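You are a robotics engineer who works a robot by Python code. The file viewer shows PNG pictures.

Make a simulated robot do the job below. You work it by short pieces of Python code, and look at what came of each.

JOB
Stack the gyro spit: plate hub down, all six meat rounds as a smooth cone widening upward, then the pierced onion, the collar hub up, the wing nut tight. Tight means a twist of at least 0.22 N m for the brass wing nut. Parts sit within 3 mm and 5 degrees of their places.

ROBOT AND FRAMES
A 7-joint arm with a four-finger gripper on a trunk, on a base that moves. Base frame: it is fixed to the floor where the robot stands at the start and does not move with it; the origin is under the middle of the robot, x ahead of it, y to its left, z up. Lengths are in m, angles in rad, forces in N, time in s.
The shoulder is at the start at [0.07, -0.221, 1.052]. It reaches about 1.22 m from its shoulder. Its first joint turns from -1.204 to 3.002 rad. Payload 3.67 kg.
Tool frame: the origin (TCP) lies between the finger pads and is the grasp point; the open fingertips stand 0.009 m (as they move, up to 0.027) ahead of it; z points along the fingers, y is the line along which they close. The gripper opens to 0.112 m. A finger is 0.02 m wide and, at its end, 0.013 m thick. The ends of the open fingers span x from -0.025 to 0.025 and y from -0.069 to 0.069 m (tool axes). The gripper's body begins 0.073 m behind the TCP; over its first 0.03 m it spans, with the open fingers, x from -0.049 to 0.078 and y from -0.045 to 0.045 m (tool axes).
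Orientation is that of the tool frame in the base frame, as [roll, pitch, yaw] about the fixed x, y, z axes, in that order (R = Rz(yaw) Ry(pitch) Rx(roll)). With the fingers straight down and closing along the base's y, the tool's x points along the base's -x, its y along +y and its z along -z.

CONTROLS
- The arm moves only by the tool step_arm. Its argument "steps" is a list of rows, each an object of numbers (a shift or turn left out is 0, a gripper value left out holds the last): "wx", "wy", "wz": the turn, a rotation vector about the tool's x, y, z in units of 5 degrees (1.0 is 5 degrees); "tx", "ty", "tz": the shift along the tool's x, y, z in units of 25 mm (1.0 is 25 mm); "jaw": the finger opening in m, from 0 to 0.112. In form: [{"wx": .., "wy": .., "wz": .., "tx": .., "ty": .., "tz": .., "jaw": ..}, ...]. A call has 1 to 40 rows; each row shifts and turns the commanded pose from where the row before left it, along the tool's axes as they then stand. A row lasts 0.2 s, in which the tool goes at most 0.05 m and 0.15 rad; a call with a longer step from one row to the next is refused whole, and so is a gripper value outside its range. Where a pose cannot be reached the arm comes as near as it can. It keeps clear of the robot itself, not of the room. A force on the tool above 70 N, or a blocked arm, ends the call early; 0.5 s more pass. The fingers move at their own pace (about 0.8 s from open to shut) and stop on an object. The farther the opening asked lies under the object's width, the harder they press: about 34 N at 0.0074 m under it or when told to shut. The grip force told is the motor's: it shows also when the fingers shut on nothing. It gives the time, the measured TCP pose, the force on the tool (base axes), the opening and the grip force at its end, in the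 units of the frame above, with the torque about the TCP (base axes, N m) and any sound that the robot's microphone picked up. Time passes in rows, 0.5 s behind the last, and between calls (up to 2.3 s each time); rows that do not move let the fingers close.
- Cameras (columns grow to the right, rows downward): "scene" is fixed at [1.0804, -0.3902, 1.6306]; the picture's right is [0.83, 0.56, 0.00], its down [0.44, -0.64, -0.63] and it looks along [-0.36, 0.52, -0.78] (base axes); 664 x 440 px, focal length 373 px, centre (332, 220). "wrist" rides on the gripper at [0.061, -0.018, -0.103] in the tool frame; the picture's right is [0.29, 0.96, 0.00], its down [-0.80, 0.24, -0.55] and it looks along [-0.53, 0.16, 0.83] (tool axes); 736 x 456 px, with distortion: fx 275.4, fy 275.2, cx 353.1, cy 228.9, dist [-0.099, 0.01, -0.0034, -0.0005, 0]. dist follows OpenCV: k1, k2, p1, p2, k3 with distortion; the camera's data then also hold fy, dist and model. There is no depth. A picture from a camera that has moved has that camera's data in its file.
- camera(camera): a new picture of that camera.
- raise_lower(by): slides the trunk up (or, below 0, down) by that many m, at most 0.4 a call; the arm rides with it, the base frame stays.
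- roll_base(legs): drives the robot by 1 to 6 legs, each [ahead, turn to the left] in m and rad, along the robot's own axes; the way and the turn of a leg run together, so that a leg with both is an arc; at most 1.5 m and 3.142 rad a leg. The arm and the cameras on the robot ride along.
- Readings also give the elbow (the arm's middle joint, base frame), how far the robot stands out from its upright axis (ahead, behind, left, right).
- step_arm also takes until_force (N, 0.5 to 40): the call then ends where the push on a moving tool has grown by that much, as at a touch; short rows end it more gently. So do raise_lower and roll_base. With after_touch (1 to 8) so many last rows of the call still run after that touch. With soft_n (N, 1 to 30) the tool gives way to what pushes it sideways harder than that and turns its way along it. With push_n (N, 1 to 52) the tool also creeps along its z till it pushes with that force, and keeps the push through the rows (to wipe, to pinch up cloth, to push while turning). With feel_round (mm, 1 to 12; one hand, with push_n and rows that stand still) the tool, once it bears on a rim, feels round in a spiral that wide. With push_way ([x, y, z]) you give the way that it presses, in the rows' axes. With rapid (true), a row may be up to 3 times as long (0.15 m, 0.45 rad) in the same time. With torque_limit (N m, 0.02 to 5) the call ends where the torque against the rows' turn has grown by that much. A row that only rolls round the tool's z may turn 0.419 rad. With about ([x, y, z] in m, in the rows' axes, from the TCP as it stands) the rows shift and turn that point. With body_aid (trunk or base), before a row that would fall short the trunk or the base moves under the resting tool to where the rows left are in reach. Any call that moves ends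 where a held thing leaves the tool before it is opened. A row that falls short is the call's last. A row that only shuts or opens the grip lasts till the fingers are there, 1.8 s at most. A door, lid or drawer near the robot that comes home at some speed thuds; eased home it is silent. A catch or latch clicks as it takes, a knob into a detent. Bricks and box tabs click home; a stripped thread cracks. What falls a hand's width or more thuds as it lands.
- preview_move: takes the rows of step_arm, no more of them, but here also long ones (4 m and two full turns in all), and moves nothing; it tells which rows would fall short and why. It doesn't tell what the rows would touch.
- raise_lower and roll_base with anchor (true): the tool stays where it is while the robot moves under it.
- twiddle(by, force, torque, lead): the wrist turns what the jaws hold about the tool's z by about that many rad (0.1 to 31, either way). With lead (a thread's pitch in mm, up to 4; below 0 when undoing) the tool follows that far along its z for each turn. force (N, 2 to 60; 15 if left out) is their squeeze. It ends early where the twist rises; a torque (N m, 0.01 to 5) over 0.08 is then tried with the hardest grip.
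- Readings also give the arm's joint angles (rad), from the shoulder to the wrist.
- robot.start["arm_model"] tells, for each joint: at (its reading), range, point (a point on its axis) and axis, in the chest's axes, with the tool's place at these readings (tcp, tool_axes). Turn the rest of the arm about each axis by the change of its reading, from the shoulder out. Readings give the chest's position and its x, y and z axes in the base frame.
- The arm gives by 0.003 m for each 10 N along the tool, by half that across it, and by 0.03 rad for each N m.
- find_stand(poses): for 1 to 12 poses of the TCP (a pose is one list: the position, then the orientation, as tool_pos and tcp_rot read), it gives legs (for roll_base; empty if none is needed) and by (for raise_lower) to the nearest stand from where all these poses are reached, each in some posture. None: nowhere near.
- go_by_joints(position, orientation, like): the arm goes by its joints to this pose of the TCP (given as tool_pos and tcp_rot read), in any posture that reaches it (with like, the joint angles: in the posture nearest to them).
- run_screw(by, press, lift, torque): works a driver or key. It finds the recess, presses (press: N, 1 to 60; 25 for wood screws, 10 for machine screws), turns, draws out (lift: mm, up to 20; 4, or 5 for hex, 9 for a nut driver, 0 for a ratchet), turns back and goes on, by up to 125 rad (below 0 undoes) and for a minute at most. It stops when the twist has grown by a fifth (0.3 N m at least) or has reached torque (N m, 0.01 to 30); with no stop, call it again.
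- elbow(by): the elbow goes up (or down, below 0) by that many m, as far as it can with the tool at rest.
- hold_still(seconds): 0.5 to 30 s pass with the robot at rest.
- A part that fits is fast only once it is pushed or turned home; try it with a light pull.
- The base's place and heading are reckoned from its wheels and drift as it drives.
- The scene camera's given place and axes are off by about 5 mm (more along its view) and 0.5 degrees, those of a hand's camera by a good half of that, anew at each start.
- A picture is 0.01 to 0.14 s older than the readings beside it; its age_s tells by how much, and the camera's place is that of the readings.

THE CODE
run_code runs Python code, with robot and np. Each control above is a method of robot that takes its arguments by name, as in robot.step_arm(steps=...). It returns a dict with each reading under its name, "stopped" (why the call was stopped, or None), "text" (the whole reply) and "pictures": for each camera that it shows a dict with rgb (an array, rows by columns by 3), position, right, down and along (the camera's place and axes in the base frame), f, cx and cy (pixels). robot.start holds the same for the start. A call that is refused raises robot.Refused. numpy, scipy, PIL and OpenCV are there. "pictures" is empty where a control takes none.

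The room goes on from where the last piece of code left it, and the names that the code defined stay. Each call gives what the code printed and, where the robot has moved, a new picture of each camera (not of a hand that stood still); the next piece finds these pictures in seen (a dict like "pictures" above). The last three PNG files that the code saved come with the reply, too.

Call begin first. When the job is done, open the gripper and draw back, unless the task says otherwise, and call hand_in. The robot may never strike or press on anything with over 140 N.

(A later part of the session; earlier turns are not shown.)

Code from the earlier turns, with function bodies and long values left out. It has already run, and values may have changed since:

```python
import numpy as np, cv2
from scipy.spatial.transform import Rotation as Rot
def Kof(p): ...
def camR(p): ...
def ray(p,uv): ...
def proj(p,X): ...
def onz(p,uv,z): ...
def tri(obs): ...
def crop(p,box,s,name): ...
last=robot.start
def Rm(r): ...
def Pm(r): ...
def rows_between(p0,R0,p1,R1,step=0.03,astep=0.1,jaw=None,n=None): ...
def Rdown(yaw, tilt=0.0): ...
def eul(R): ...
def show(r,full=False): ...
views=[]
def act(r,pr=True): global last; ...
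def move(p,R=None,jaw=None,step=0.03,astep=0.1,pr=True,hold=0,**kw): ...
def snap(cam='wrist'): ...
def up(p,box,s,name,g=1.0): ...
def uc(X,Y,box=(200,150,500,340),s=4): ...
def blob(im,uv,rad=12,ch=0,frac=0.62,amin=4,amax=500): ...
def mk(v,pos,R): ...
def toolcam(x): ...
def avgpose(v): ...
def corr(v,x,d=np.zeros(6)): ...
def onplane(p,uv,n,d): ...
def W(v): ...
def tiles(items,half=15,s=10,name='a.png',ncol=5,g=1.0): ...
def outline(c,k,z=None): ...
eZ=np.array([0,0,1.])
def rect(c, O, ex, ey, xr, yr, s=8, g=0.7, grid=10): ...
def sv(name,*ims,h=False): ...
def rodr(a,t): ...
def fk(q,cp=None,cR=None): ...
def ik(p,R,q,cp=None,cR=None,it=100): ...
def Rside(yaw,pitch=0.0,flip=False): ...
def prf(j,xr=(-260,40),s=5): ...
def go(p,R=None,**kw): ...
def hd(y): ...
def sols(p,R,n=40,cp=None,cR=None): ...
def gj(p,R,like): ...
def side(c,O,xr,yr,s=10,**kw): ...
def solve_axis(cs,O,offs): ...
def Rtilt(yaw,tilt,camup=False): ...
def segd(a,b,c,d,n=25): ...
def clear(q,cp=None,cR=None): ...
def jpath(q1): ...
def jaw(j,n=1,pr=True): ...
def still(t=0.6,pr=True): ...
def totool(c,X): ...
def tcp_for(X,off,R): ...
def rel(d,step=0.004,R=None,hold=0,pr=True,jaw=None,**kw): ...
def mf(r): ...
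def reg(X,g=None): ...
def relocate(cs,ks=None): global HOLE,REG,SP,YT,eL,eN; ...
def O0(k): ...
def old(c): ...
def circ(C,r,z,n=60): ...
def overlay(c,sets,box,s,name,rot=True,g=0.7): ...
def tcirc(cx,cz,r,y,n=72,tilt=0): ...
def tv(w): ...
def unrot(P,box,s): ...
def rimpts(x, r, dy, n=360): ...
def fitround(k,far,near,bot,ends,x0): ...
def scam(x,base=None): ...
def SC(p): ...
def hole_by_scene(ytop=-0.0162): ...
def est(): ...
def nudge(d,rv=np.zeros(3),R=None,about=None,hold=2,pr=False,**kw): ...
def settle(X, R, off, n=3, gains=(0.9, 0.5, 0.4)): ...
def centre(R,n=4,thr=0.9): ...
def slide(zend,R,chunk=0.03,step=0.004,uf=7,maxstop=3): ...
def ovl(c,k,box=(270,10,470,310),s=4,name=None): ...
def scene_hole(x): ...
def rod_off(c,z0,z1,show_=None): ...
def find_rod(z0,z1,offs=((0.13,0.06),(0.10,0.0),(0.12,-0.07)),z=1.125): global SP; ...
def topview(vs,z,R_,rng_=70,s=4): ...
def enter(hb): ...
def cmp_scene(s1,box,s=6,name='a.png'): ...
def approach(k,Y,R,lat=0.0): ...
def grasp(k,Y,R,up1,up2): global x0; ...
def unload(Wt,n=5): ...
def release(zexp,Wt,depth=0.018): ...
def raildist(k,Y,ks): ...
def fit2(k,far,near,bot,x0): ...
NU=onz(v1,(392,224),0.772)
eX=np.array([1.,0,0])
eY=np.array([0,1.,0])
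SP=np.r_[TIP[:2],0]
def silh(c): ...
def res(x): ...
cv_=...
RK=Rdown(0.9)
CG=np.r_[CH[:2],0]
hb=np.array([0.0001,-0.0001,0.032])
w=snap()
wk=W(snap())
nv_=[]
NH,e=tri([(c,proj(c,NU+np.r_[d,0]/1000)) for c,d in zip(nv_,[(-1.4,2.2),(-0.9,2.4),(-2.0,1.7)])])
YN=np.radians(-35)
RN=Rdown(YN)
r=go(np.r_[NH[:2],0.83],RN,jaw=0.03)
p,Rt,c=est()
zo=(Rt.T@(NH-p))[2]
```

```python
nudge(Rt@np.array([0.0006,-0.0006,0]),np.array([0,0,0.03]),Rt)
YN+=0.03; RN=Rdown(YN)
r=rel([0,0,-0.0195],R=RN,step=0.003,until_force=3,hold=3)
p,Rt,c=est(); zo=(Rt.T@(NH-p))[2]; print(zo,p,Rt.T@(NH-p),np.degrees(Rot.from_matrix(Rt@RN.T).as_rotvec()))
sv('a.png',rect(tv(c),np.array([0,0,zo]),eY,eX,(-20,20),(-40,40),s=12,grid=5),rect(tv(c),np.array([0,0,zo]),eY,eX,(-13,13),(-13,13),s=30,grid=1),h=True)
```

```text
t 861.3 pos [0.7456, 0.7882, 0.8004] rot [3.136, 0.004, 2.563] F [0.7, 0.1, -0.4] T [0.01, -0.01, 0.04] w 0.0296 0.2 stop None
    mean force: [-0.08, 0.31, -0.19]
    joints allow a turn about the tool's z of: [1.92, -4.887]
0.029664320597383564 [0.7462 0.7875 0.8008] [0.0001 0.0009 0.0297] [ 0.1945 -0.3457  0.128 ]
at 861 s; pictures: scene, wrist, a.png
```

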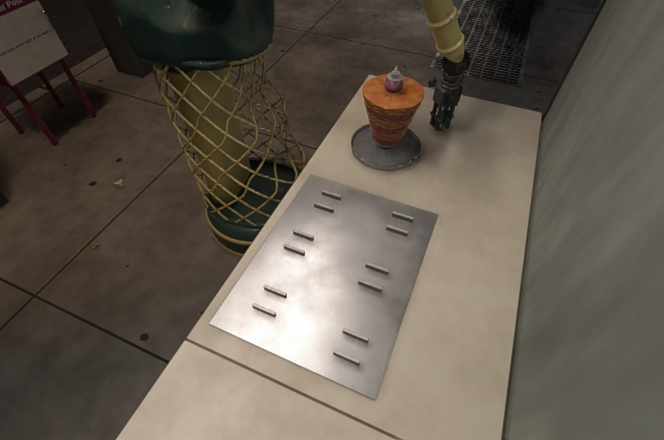

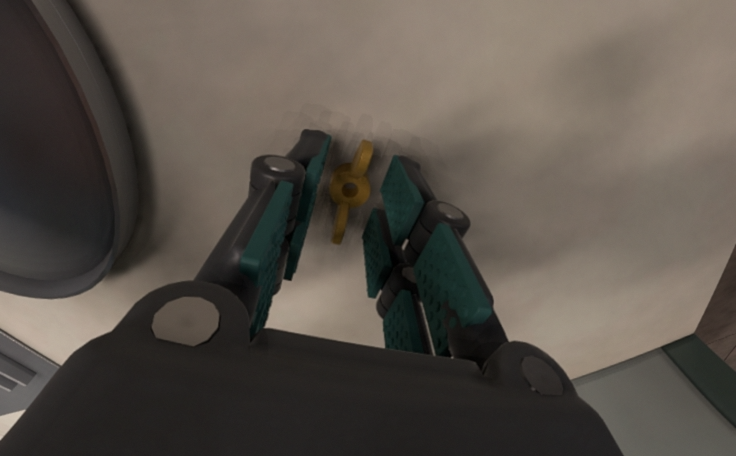

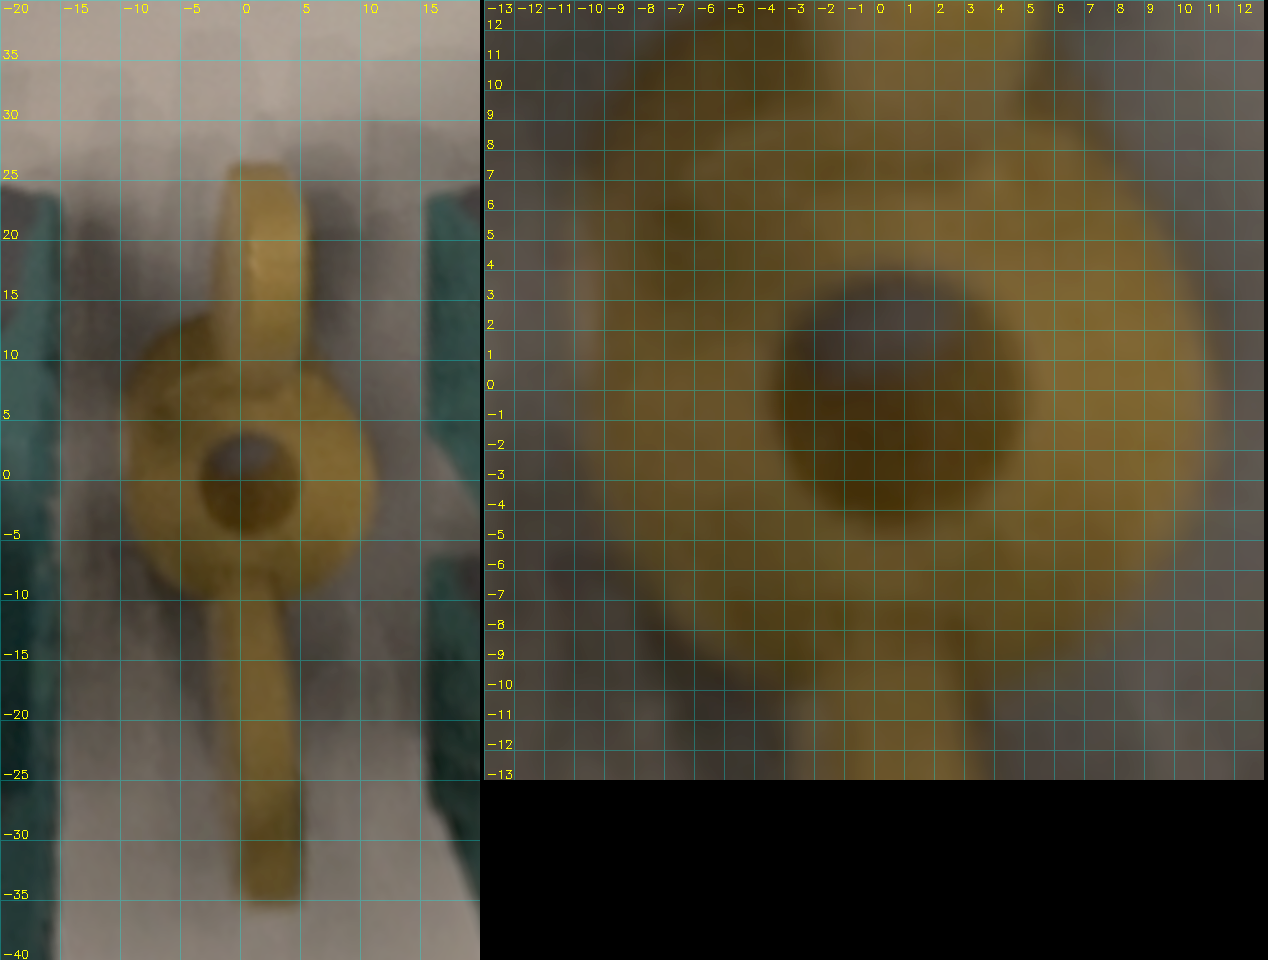

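```python
nudge(Rt@np.array([-0.0001,0.0006,0]),R=Rt)
r=jaw(0.011,2,pr=False)
z0=est()[0][2]
r=rel([0,0,-0.007],R=RN,step=0.0007,until_force=2.5); p,Rt,c=est(); print('touch',p[2],'from',z0)
r=rel([0,0,0.001],R=RN,hold=2)
p,Rt,c1_=est(); print(p)
r=jaw(0.0,3); p,Rt,cg=est(); ZG=p[2]; RG=Rt.copy(); print(p,np.degrees(Rot.from_matrix(Rt@RN.T).as_rotvec()))
r=rel([0,0,0.04],R=RN,step=0.005,hold=3); w=snap()
sv('a.png',*[cv2.resize((255*(k['rgb'][110:290,290:410]/255.)**0.6).astype(np.uint8),None,fx=4,fy=4,interpolation=cv2.INTER_CUBIC) for k in(c1_,cg,w)],h=True)
```

```text
t 864.3 pos [0.7471, 0.7891, 0.7993] rot [3.136, 0.002, 2.563] F [-0.4, -0.1, 1.1] T [0.01, -0.03, 0.02] w 0.0104 0.1 stop stopped in row 5: the force on the tool changed by as much as was asked; the commanded pose now lies on the row's line, as far along as the tool got
    joints allow a turn about the tool's z of: [1.92, -4.887]
    stopped in row 5: the force on the tool changed by as much as was asked; the commanded pose now lies on the row's line, as far along as the tool got
touch 0.7990828275141575 from 0.8007424969553208
t 865.0 pos [0.7471, 0.7885, 0.7994] rot [3.136, 0.002, 2.563] F [0.1, 0.0, -0.4] T [0.01, -0.03, -0.01] w 0.0104 0.1 stop None
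    mean force: [0.23, -0.25, -0.43]
    joints allow a turn about the tool's z of: [1.92, -4.887]
[0.7465 0.788  0.7994]
t 866.0 pos [0.7473, 0.7884, 0.7999] rot [3.136, 0.002, 2.563] F [0.1, 0.0, -0.3] T [0.0, 0.0, 0.05] w 0.0052 32.1 stop None
    mean force: [-0.01, -0.25, 0.21]
    joints allow a turn about the tool's z of: [1.92, -4.887]
[0.7468 0.788  0.7999] [ 0.2738 -0.3125  0.131 ]
t 868.3 pos [0.7479, 0.7889, 0.8391] rot [3.136, 0.002, 2.563] F [-0.1, -0.8, -0.8] T [0.04, -0.01, 0.01] w 0.0052 32.3 stop None
    mean force: [0.35, 0.12, -0.56]
    joints allow a turn about the tool's z of: [1.92, -4.887]
at 868 s; pictures: scene, wrist, a.png
```

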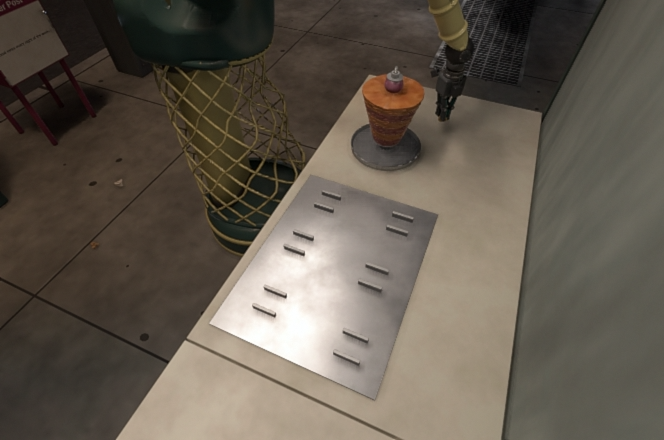

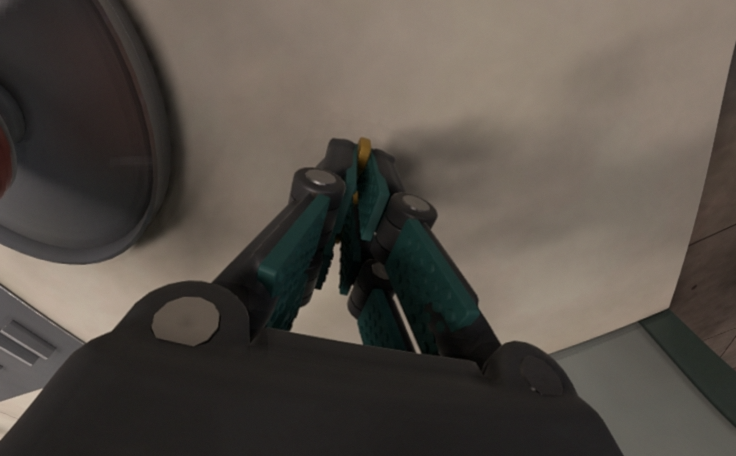

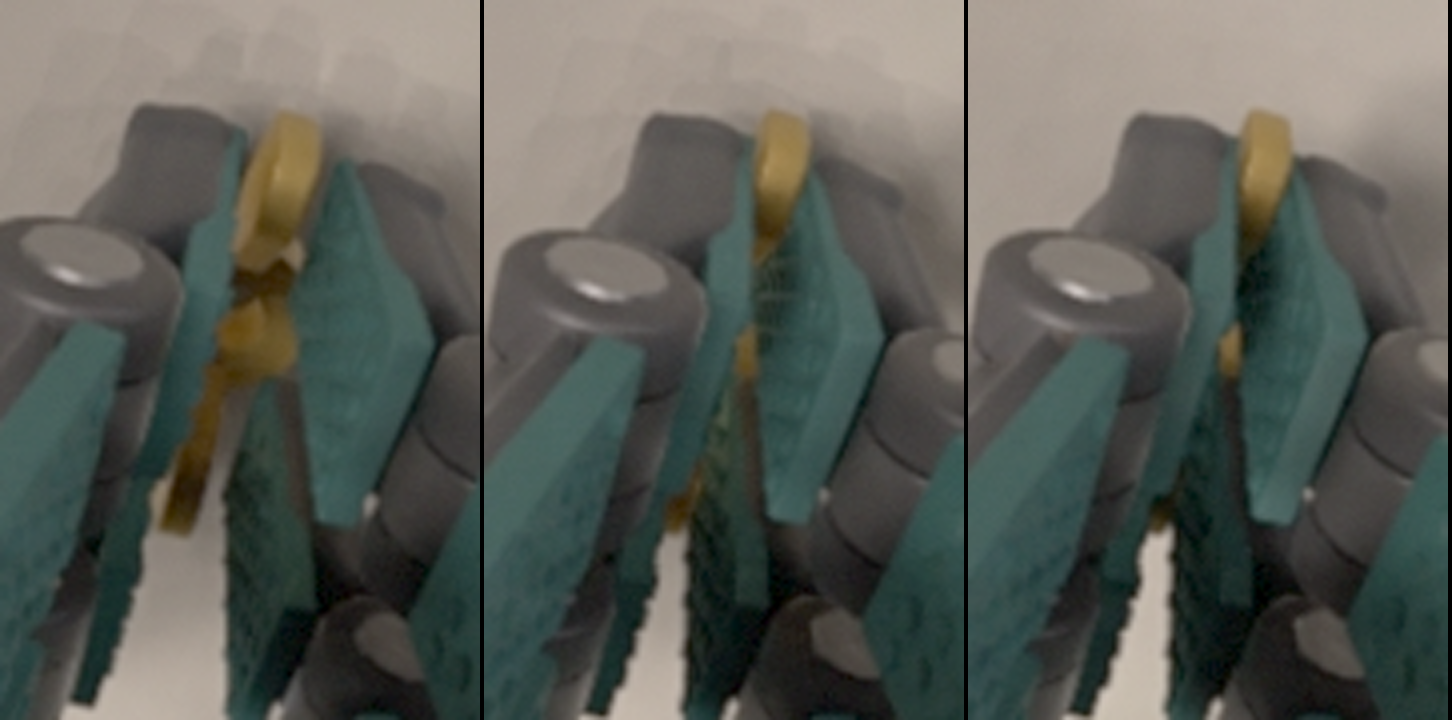

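```python
cpre=[v for v in views[-8:] if True]
def wr(k): return rect(tv(k),np.array([0,0,0.0297]),eY,eX,(-10,12),(-42,34),s=13,grid=2,g=0.55)
print([ (i,np.round(v['tp'],4)) for i,v in enumerate(cpre)])
sv('a.png',*[wr(k) for k in views[-6:]][0:1],*[wr(k) for k in views[-5:]][0:4:1],wr(views[-1]),h=True)
```

```text
[(0, array([0.7479, 0.7881, 0.8209])), (1, array([0.7479, 0.7881, 0.8209])), (2, array([0.7456, 0.7882, 0.8004])), (3, array([0.7471, 0.7876, 0.8018])), (4, array([0.7471, 0.7891, 0.7993])), (5, array([0.7471, 0.7885, 0.7994])), (6, array([0.7473, 0.7884, 0.7999])), (7, array([0.7479, 0.7889, 0.8391]))]
at 868 s; pictures: a.png
```

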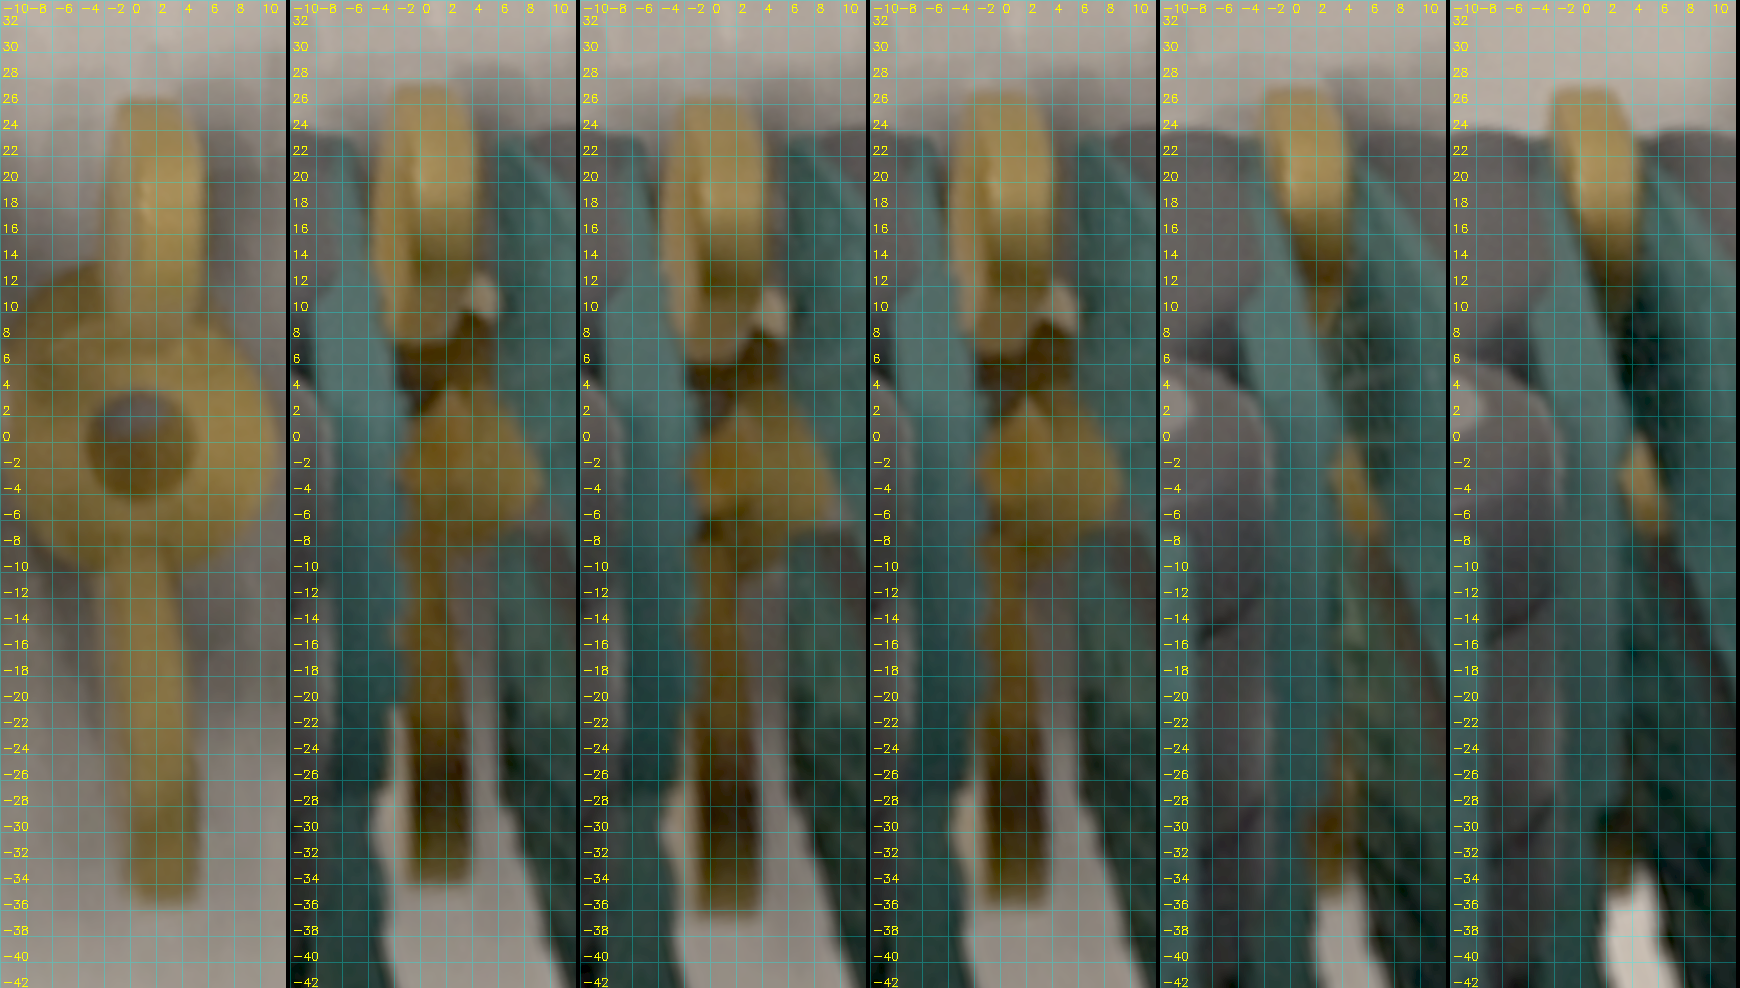

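```python
import inspect
p=Pm(last)
rel([0,0,0.02],R=RN,step=0.004,hold=3)
go([p[0],p[1],1.14],RN,step=0.02,hold=3)
print(last['text'])
```

```text
t 870.0 pos [0.7476, 0.7892, 0.8591] rot [3.136, 0.002, 2.563] F [-0.6, 0.2, -0.1] T [0.02, -0.01, 0.02] w 0.0052 32.2 stop None
    mean force: [0.04, 0.07, -0.26]
    joints allow a turn about the tool's z of: [1.92, -4.887]
t 873.8 pos [0.7463, 0.7887, 1.1375] rot [3.14, 0.0, 2.564] F [0.0, 0.1, -0.3] T [0.02, 0.02, -0.03] w 0.0052 32.7 stop None
    mean force: [-0.27, -0.33, -0.38]
    joints allow a turn about the tool's z of: [0.873, -4.887]
   err mm [-1.6 -0.2 -2.5] deg [ 0.08 -0.05  0.19]
time_s: 873.8
tool_pos: [0.7463, 0.7887, 1.1375]
tcp_rot: [3.14, 0.0, 2.564]
force: [0.0, 0.1, -0.3]
mean force: [-0.27, -0.33, -0.38]
torque: [0.02, 0.02, -0.03]
width: 0.0052
grasp_force: 32.7
joint angles: [2.363, -0.131, 0.33, 1.506, -0.183, -0.866, 1.377]
elbow: [0.4676, 0.5143, 1.6422]
joints allow a turn about the tool's z of: [0.873, -4.887]
trunk travel left (down, up): [-0.75, 0.09]
robot x, y, heading: [-0.0034, 0.4925, 0.353]
stands out: [0.878, 0.28, 0.3, 0.3]
chest position: [-0.0058, 0.4895, 1.3018]
chest axes: [[0.9379, 0.3468, -0.0001], [-0.3468, 0.9379, 0.0001], [0.0002, -0.0001, 1.0]]
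at 874 s; pictures: scene, wrist
```

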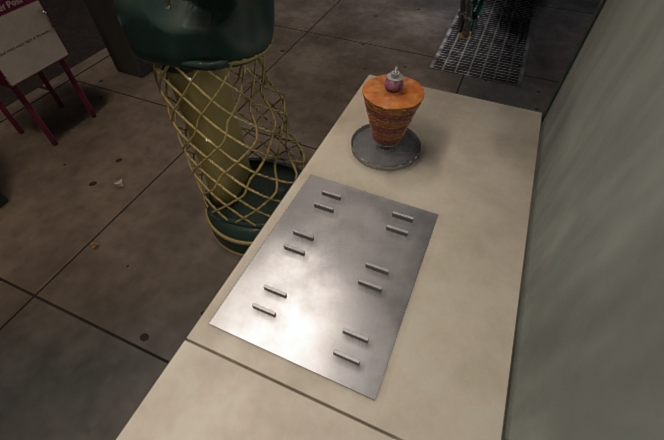

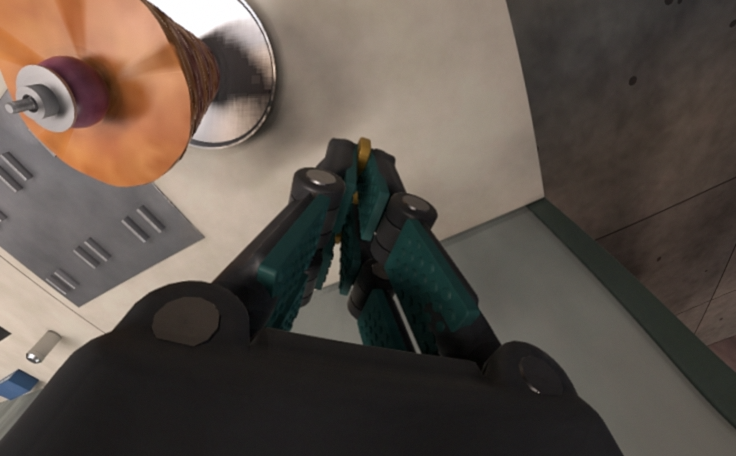

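```python
go([SP[0],SP[1],1.145],Rdown(-0.3),step=0.02,astep=0.06,hold=2)
go([SP[0],SP[1],1.14],Rdown(0.9),step=0.02,astep=0.1,hold=3)
print(last['text'])
p,Rt,w=est(); print(p,Pm(last))
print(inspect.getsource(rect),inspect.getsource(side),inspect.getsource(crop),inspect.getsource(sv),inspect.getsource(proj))
```

```text
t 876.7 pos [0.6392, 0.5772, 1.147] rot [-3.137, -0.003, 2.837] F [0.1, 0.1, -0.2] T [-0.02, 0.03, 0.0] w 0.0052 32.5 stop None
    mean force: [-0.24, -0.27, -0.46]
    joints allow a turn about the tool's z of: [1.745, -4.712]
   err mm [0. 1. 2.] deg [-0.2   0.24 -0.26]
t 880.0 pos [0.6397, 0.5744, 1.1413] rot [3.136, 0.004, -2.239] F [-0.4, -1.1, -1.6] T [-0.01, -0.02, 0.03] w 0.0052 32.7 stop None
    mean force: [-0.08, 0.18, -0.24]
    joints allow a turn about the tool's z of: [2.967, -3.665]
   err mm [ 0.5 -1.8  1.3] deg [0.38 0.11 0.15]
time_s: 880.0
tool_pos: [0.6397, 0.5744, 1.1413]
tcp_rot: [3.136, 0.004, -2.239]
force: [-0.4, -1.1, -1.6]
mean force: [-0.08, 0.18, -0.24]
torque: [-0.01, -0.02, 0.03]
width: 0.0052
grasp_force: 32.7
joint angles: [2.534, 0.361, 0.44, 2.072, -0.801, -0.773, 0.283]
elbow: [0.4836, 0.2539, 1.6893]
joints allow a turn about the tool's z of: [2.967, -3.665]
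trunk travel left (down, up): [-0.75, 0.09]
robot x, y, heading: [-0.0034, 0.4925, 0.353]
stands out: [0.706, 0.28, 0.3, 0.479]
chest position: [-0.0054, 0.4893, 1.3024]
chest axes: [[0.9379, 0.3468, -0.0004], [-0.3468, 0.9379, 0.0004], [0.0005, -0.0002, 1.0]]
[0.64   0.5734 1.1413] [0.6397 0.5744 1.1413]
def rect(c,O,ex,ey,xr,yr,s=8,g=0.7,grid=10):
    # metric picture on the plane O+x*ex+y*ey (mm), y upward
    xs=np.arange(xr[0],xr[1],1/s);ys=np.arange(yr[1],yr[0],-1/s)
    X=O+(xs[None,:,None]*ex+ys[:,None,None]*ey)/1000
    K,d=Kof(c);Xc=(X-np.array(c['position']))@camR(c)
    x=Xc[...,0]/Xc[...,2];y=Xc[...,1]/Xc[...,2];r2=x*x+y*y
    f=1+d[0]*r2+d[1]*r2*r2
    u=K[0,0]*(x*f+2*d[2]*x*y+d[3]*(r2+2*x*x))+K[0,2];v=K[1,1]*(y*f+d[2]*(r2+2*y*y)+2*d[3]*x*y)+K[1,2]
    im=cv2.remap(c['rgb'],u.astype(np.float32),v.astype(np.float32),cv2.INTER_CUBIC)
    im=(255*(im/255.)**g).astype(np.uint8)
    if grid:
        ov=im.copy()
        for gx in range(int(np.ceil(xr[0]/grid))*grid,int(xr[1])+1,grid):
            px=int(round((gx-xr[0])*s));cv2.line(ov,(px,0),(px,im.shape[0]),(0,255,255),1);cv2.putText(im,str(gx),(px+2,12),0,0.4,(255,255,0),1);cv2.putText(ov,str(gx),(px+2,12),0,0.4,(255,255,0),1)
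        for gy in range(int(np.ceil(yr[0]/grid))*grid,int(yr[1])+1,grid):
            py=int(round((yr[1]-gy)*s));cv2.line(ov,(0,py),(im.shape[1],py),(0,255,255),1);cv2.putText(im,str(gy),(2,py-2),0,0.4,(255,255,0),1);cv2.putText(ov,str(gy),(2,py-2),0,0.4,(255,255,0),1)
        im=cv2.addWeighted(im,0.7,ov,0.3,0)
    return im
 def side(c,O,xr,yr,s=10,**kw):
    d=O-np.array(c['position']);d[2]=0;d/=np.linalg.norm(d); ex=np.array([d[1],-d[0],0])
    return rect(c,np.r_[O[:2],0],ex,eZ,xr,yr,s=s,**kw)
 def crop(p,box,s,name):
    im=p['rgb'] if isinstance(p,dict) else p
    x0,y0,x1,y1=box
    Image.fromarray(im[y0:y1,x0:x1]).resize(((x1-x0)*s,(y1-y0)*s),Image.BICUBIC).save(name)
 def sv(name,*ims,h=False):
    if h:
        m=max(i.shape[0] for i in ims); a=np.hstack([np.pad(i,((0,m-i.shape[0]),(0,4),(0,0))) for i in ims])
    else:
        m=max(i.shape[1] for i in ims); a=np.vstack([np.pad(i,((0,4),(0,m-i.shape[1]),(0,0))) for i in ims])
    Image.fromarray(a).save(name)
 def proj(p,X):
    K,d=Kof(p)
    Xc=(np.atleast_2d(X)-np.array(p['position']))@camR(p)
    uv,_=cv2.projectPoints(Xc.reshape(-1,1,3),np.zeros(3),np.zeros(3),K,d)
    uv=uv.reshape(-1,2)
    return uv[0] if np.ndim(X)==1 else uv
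at 880 s; pictures: scene, wrist
```

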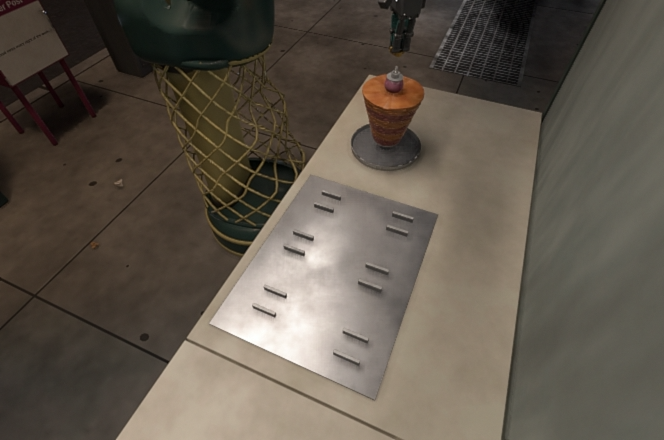

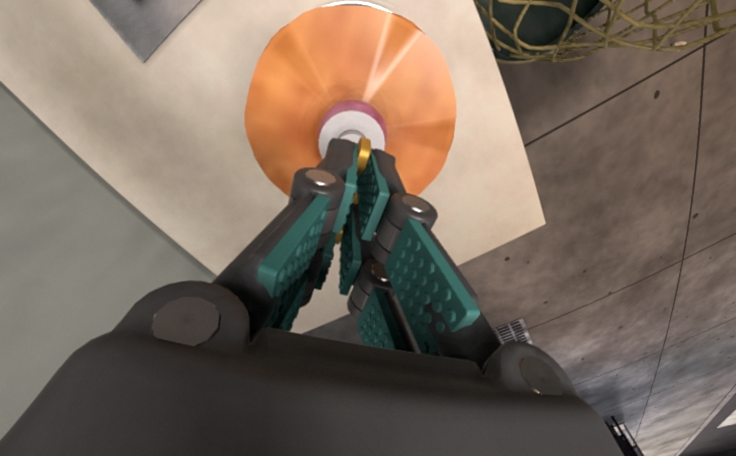

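```python
def yaw_of(r=None):
    R=Rm(last if r is None else r); return np.arctan2(-R[1,0],-R[0,0])
def tilt_of(R): return np.degrees([R[0,2],R[1,2]]).round(2)
for i in range(6):
    r=act(robot.step_arm(steps=[{'wz':-np.degrees(0.25)/5}]*2),False)
    print(r['tool_pos'],round(yaw_of(),3),tilt_of(Rm(r)),r['joint angles'],r["joints allow a turn about the tool's z of"],r['stopped'])
print(last['text'])
```

```text
[0.6398, 0.575, 1.1428] 1.404 [-0.24  0.16] [2.485, 0.447, 0.527, 2.07, -0.916, -0.857, -0.126] [3.491, -3.142] None
[0.6397, 0.5741, 1.1408] 1.9 [-0.02  0.17] [2.436, 0.517, 0.606, 2.07, -1.007, -0.929, -0.557] [4.014, -2.618] None
[0.6396, 0.5744, 1.1406] 2.401 [-0.19  0.05] [2.377, 0.579, 0.693, 2.068, -1.079, -1.005, -1.005] [4.538, -2.094] None
[0.6401, 0.5745, 1.1405] 2.904 [-0.09  0.12] [2.327, 0.625, 0.761, 2.068, -1.131, -1.061, -1.473] [5.061, -1.571] None
[0.6396, 0.5744, 1.1407] -2.882 [0.04 0.28] [2.285, 0.661, 0.82, 2.072, -1.176, -1.108, -1.943] [5.585, -1.047] None
[0.6396, 0.574, 1.1404] -2.38 [-0.22  0.31] [2.234, 0.695, 0.885, 2.072, -1.21, -1.159, -2.423] [6.109, -0.524] None
time_s: 885.4
tool_pos: [0.6396, 0.574, 1.1404]
tcp_rot: [-3.135, -0.001, 0.762]
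force: [-1.1, 0.0, 0.1]
torque: [0.0, 0.0, -0.02]
width: 0.0052
grasp_force: 32.1
joint angles: [2.234, 0.695, 0.885, 2.072, -1.21, -1.159, -2.423]
elbow: [0.5665, 0.1327, 1.5434]
joints allow a turn about the tool's z of: [6.109, -0.524]
trunk travel left (down, up): [-0.75, 0.09]
robot x, y, heading: [-0.0034, 0.4925, 0.353]
stands out: [0.709, 0.28, 0.3, 0.628]
chest position: [-0.005, 0.4892, 1.3027]
chest axes: [[0.9379, 0.3468, -0.0003], [-0.3468, 0.9379, 0.0005], [0.0005, -0.0004, 1.0]]
at 885 s; pictures: scene, wrist
```

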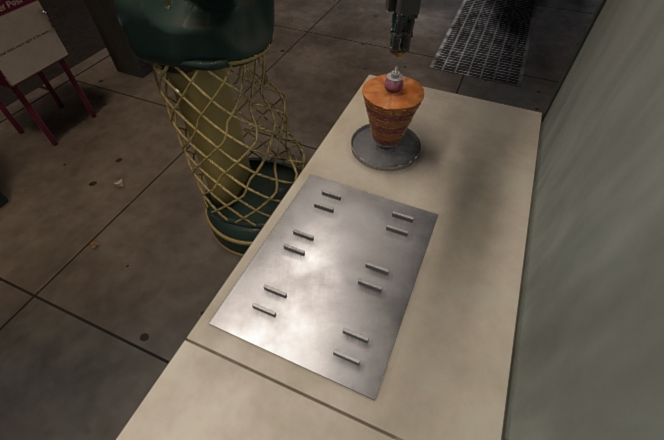

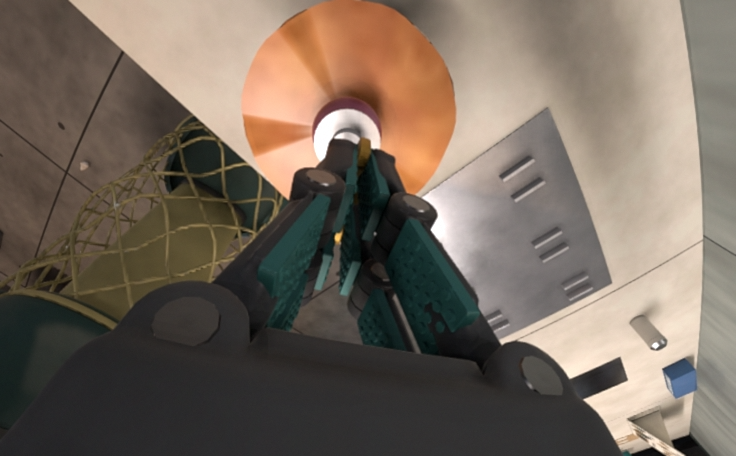

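```python
Y0=3.9; R0=Rdown(Y0); OFF=np.array([0.0008,0,0.0397])
settle(np.r_[SP[:2],1.080],R0,OFF)
p,Rt,w=est(); print(p,Pm(last),tilt_of(Rt))
ims=[rect(w,np.r_[SP[:2],z],eX,eY,(-40,40),(-40,40),s=6) for z in (1.0345,1.047)]
sv('a.png',*ims,h=True)
ims=[rect(wk,np.r_[SP[:2],z],eX,eY,(-40,40),(-40,40),s=6) for z in (1.0345,1.047)]
sv('b.png',*ims,h=True)
```

```text
settle err mm [0.1 0.5 0.7] deg [ 0.23  0.1  -0.03]
[0.6388 0.576  1.1204] [0.6383 0.5762 1.1209] [-0.1   0.23]
at 888 s; pictures: scene, wrist, a.png, b.png
```

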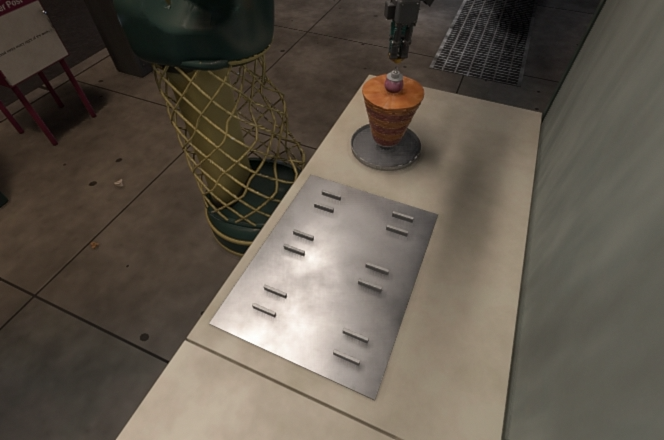

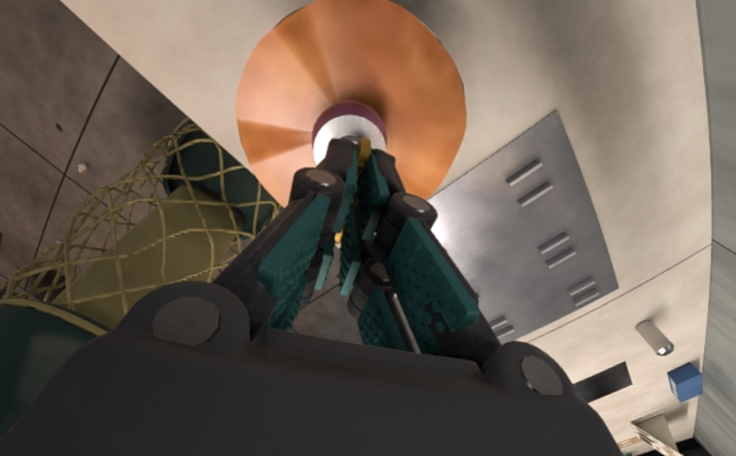

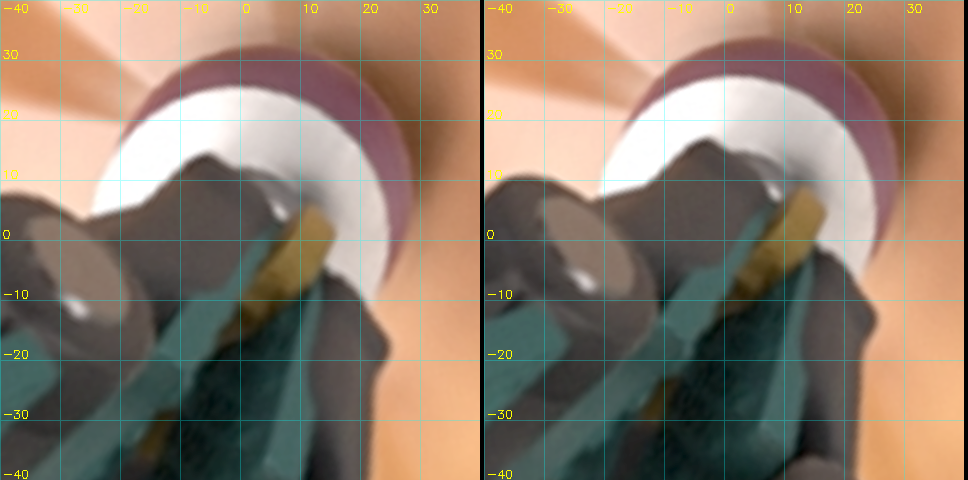

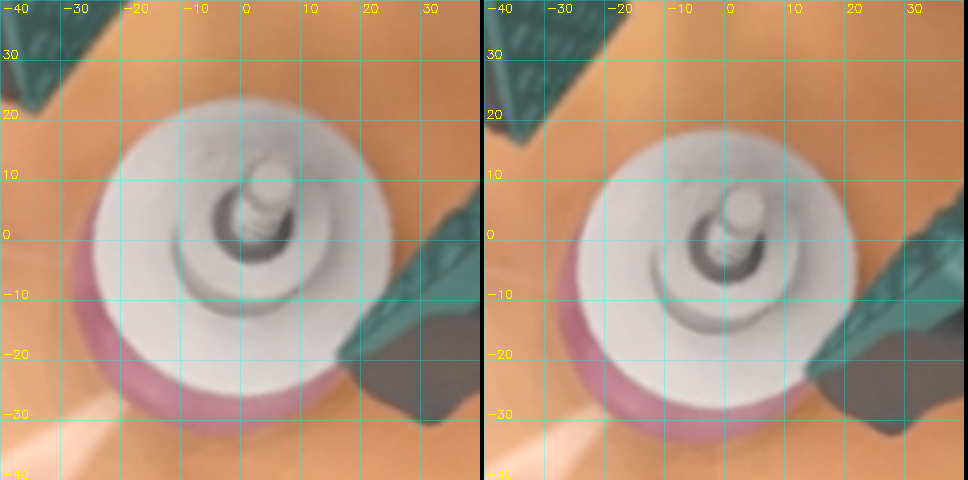

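```python
rel([0,0,-0.010],R=R0,step=0.003,hold=3)
settle(np.r_[SP[:2],1.069],R0,OFF,n=2,gains=(0.7,0.4))
still(1.0); F0=mf(last); print(F0)
for i in range(9):
    r=rel([0,0,-0.001],R=R0,step=0.001,hold=4,pr=False)
    print(r['tool_pos'],mf(r),r['torque'],r['width'],r['stopped'])
    if mf(r)[2]-F0[2]>2.0 or np.linalg.norm((mf(r)-F0)[:2])>2.5: break
p,Rt,w=est(); print(p,p+Rt@OFF)
```

```text
t 889.8 pos [0.6377, 0.5745, 1.1111] rot [-3.137, -0.001, 0.757] F [0.1, -0.1, -0.7] T [-0.02, -0.01, 0.01] w 0.0052 32.2 stop None
    mean force: [0.03, -0.15, -0.39]
    joints allow a turn about the tool's z of: [6.283, -0.524]
settle err mm [-0.5 -0.5  0.4] deg [-0.11 -0.12  0.03]
still F [0.4, 0.8, -0.7] T [0.0, 0.02, 0.02] pos [0.6387, 0.5747, 1.109] w 0.0052
[ 0.26 -0.15 -0.46]
[0.6386, 0.5751, 1.1078] [-0.05 -0.23 -0.14] [0.0, 0.02, 0.01] 0.0052 None
[0.6384, 0.5756, 1.1074] [ 0.11 -0.25 -0.45] [0.02, -0.04, -0.02] 0.0052 None
[0.6376, 0.5746, 1.1056] [ 0.34  0.03 -0.57] [0.02, -0.01, 0.02] 0.0052 None
[0.6387, 0.5751, 1.1047] [ 0.24 -0.07 -0.28] [-0.01, 0.01, 0.01] 0.0052 None
[0.6392, 0.5741, 1.1033] [-0.25  0.   -0.49] [0.01, -0.01, 0.02] 0.0052 None
[0.6389, 0.5746, 1.1029] [-0.24  0.16 -0.24] [0.0, 0.0, 0.01] 0.0052 None
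[0.6372, 0.5754, 1.102] [ 0.09 -0.06 -0.2 ] [-0.01, -0.02, -0.01] 0.0052 None
[0.6372, 0.5748, 1.101] [0.77 1.92 0.32] [0.1, -0.05, -0.01] 0.0052 None
[0.6384, 0.5753, 1.0991] [0.24 1.64 0.08] [0.06, 0.03, 0.0] 0.0052 None
[0.6387 0.575  1.099 ] [0.6394 0.5755 1.0593]
at 902 s; pictures: scene, wrist
```

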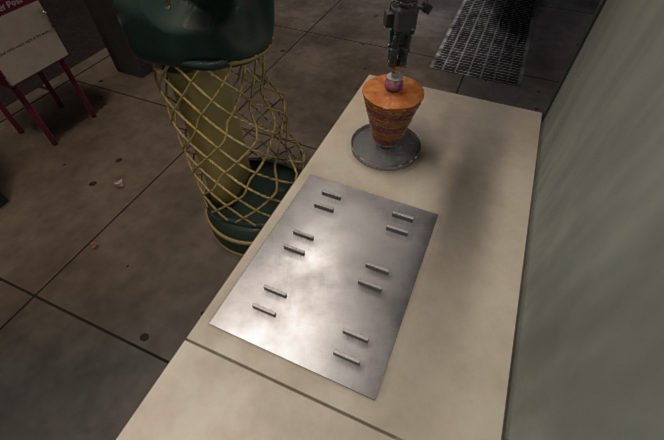

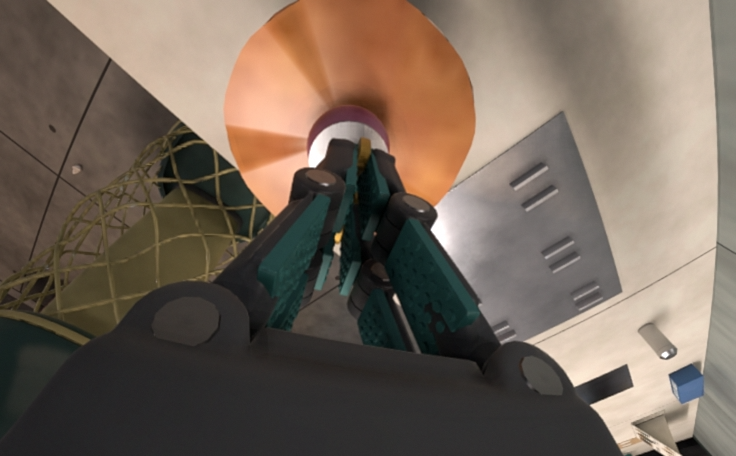

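```python
r=rel([0.0002,0.0007,0],R=R0,hold=4,pr=False); print(r['tool_pos'],mf(r),r['torque'])
for i in range(5):
    r=rel([0,0,-0.0007],R=R0,step=0.001,hold=4,pr=False)
    print(r['tool_pos'],mf(r),r['torque'],r['width'],r['stopped'])
    if mf(r)[2]-F0[2]>2.0 or np.linalg.norm((mf(r)-F0)[:2])>2.5: break
p,Rt,w=est(); print(p,p+Rt@OFF)
s=snap('scene'); crop(s,(365,30,430,110),8,'a.png')
```

```text
[0.6375, 0.5761, 1.0996] [-0.03  0.19 -0.34] [-0.02, 0.0, -0.03]
[0.6375, 0.576, 1.0995] [-0.14  0.18 -0.59] [-0.01, 0.0, 0.0] 0.0052 None
[0.6376, 0.5765, 1.0997] [ 0.17 -0.04 -0.11] [0.02, 0.01, -0.03] 0.0052 None
[0.6392, 0.5758, 1.0988] [-2.08  0.39 -0.25] [0.0, 0.12, 0.01] 0.0052 None
[0.638, 0.5763, 1.0972] [ 0.01  0.35 -0.51] [0.0, 0.02, -0.01] 0.0052 None
[0.638, 0.5763, 1.0972] [ 0.36  0.04 -0.49] [0.02, 0.03, 0.02] 0.0052 None
[0.6375 0.577  1.0968] [0.6382 0.5774 1.0571]
at 909 s; pictures: scene, wrist, a.png
```

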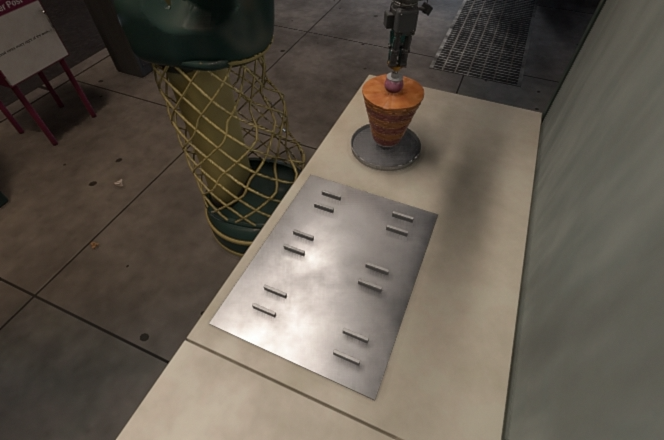

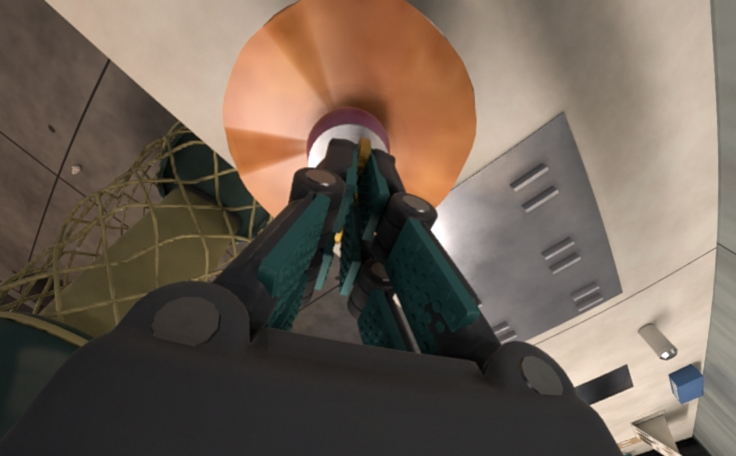

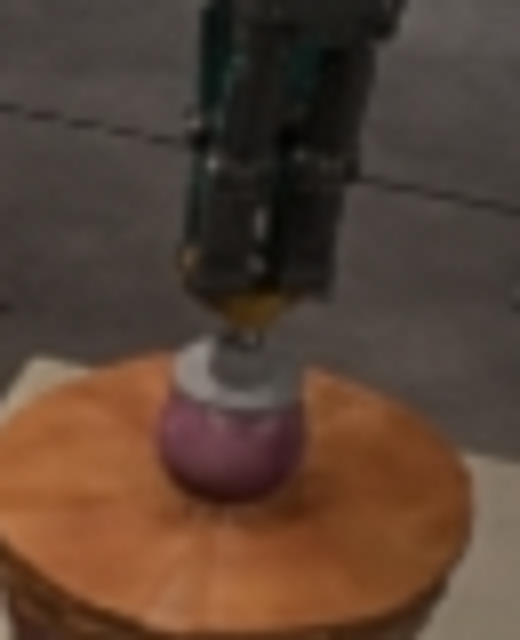

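```python
for i in range(8):
    r=rel([0,0,-0.0007],R=R0,step=0.001,hold=4,pr=False)
    print(r['tool_pos'],mf(r),r['torque'],r['width'],r['stopped'],[l for l in r['text'].split('\n') if 'sound' in l or 'click' in l])
    if mf(r)[2]-F0[2]>2.0 or np.linalg.norm((mf(r)-F0)[:2])>2.5: break
p,Rt,w=est(); print(p,p+Rt@OFF)
s=snap('scene'); crop(s,(365,30,430,110),8,'a.png')
```

```text
[0.6382, 0.5765, 1.0938] [-0.07 -0.16 -0.59] [0.01, 0.02, 0.03] 0.0052 None []
[0.6382, 0.5764, 1.0938] [-0.33 -0.24  0.02] [0.01, -0.02, -0.02] 0.0052 None []
[0.6389, 0.5761, 1.0946] [-0.23 -0.06 -0.08] [0.0, 0.0, -0.01] 0.0052 None []
[0.6374, 0.576, 1.0917] [-0.08 -0.44 -0.53] [-0.04, 0.01, 0.02] 0.0052 None []
[0.6374, 0.576, 1.0917] [ 0.62 -2.03  0.62] [-0.07, -0.03, 0.01] 0.0052 None []
[0.6373, 0.576, 1.0917] [ 1.55 -2.34  3.51] [-0.08, 0.0, 0.0] 0.0052 None []
[0.638  0.5761 1.0928] [0.6387 0.5765 1.0531]
at 915 s; pictures: scene, wrist, a.png
```

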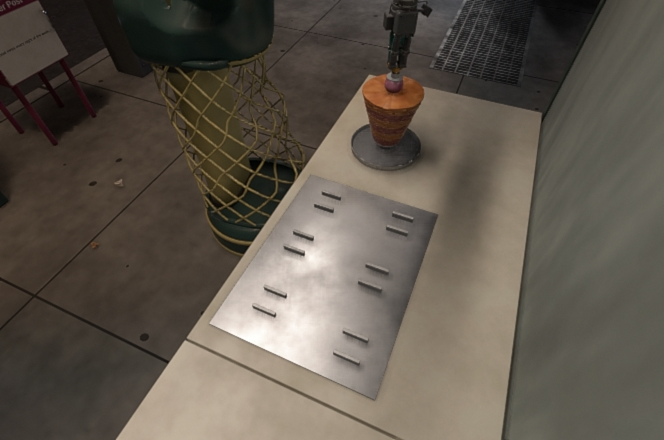

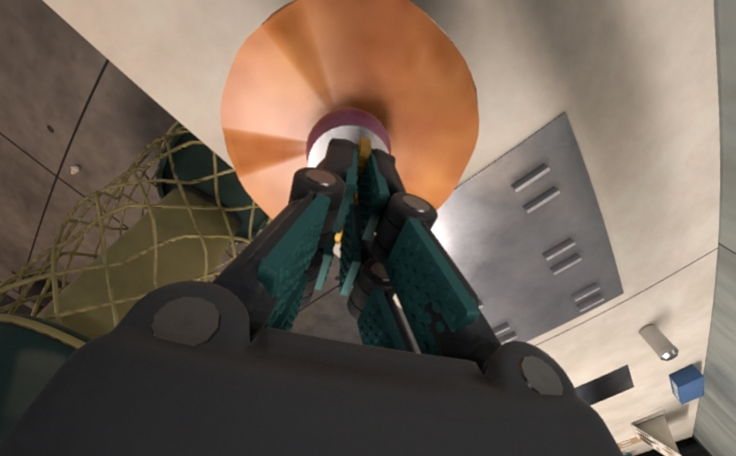

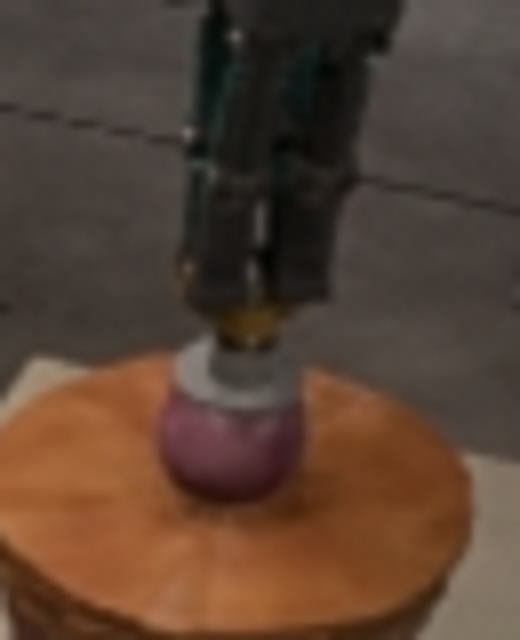

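```python
r=rel([0.0002,-0.0004,0],R=R0,hold=4,pr=False); print(r['tool_pos'],mf(r),r['torque'])
def extra(r):
    known=('time_s','tool_pos','tcp_rot','force','torque','width','grasp_force','joint angles','elbow','trunk travel','robot x','stands out','chest','mean force','joints allow')
    return [l for l in r['text'].split('\n') if not l.startswith(known)]
def turn(a,n=2,pitch=1.25,ax=0.0008,hold=4,pr=True,**kw):
    rows=[{'wz':float(np.degrees(a/n)/5),'tz':float(pitch*a/n/(2*np.pi)/25)}]*n+[{'tx':0.0}]*hold
    if ax: kw['about']=[ax,0,0]
    r=act(robot.step_arm(steps=rows,**kw),False)
    if pr: print(r['tool_pos'],'yaw',round(yaw_of(),2),tilt_of(Rm(r)),'F',mf(r),'T',r['torque'],r['width'],r['stopped'],extra(r))
    return r
for i in range(4):
    r=turn(0.4,n=4,torque_limit=0.15)
    if r['stopped'] or np.linalg.norm(mf(r))>8: break
```

```text
[0.6374, 0.5759, 1.0917] [-0.62  0.64  0.31] [0.05, 0.04, -0.01]
[0.6373, 0.5762, 1.0916] yaw -2.78 [-0.03  0.09] F [-1.43  1.41  0.52] T [0.02, 0.04, 0.02] 0.0052 None []
[0.6372, 0.5765, 1.0915] yaw 3.1 [-0.1   0.38] F [-1.28  1.75  0.65] T [0.04, 0.01, 0.01] 0.0052 None []
[0.6382, 0.5755, 1.0928] yaw 2.7 [0.14 0.03] F [ 0.75 -0.77  0.87] T [-0.05, 0.01, 0.02] 0.0052 None []
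[0.6384, 0.5759, 1.0927] yaw 2.3 [0.11 0.1 ] F [ 1.48 -1.21  0.89] T [-0.05, 0.02, -0.02] 0.0052 None []
at 923 s; pictures: scene, wrist
```

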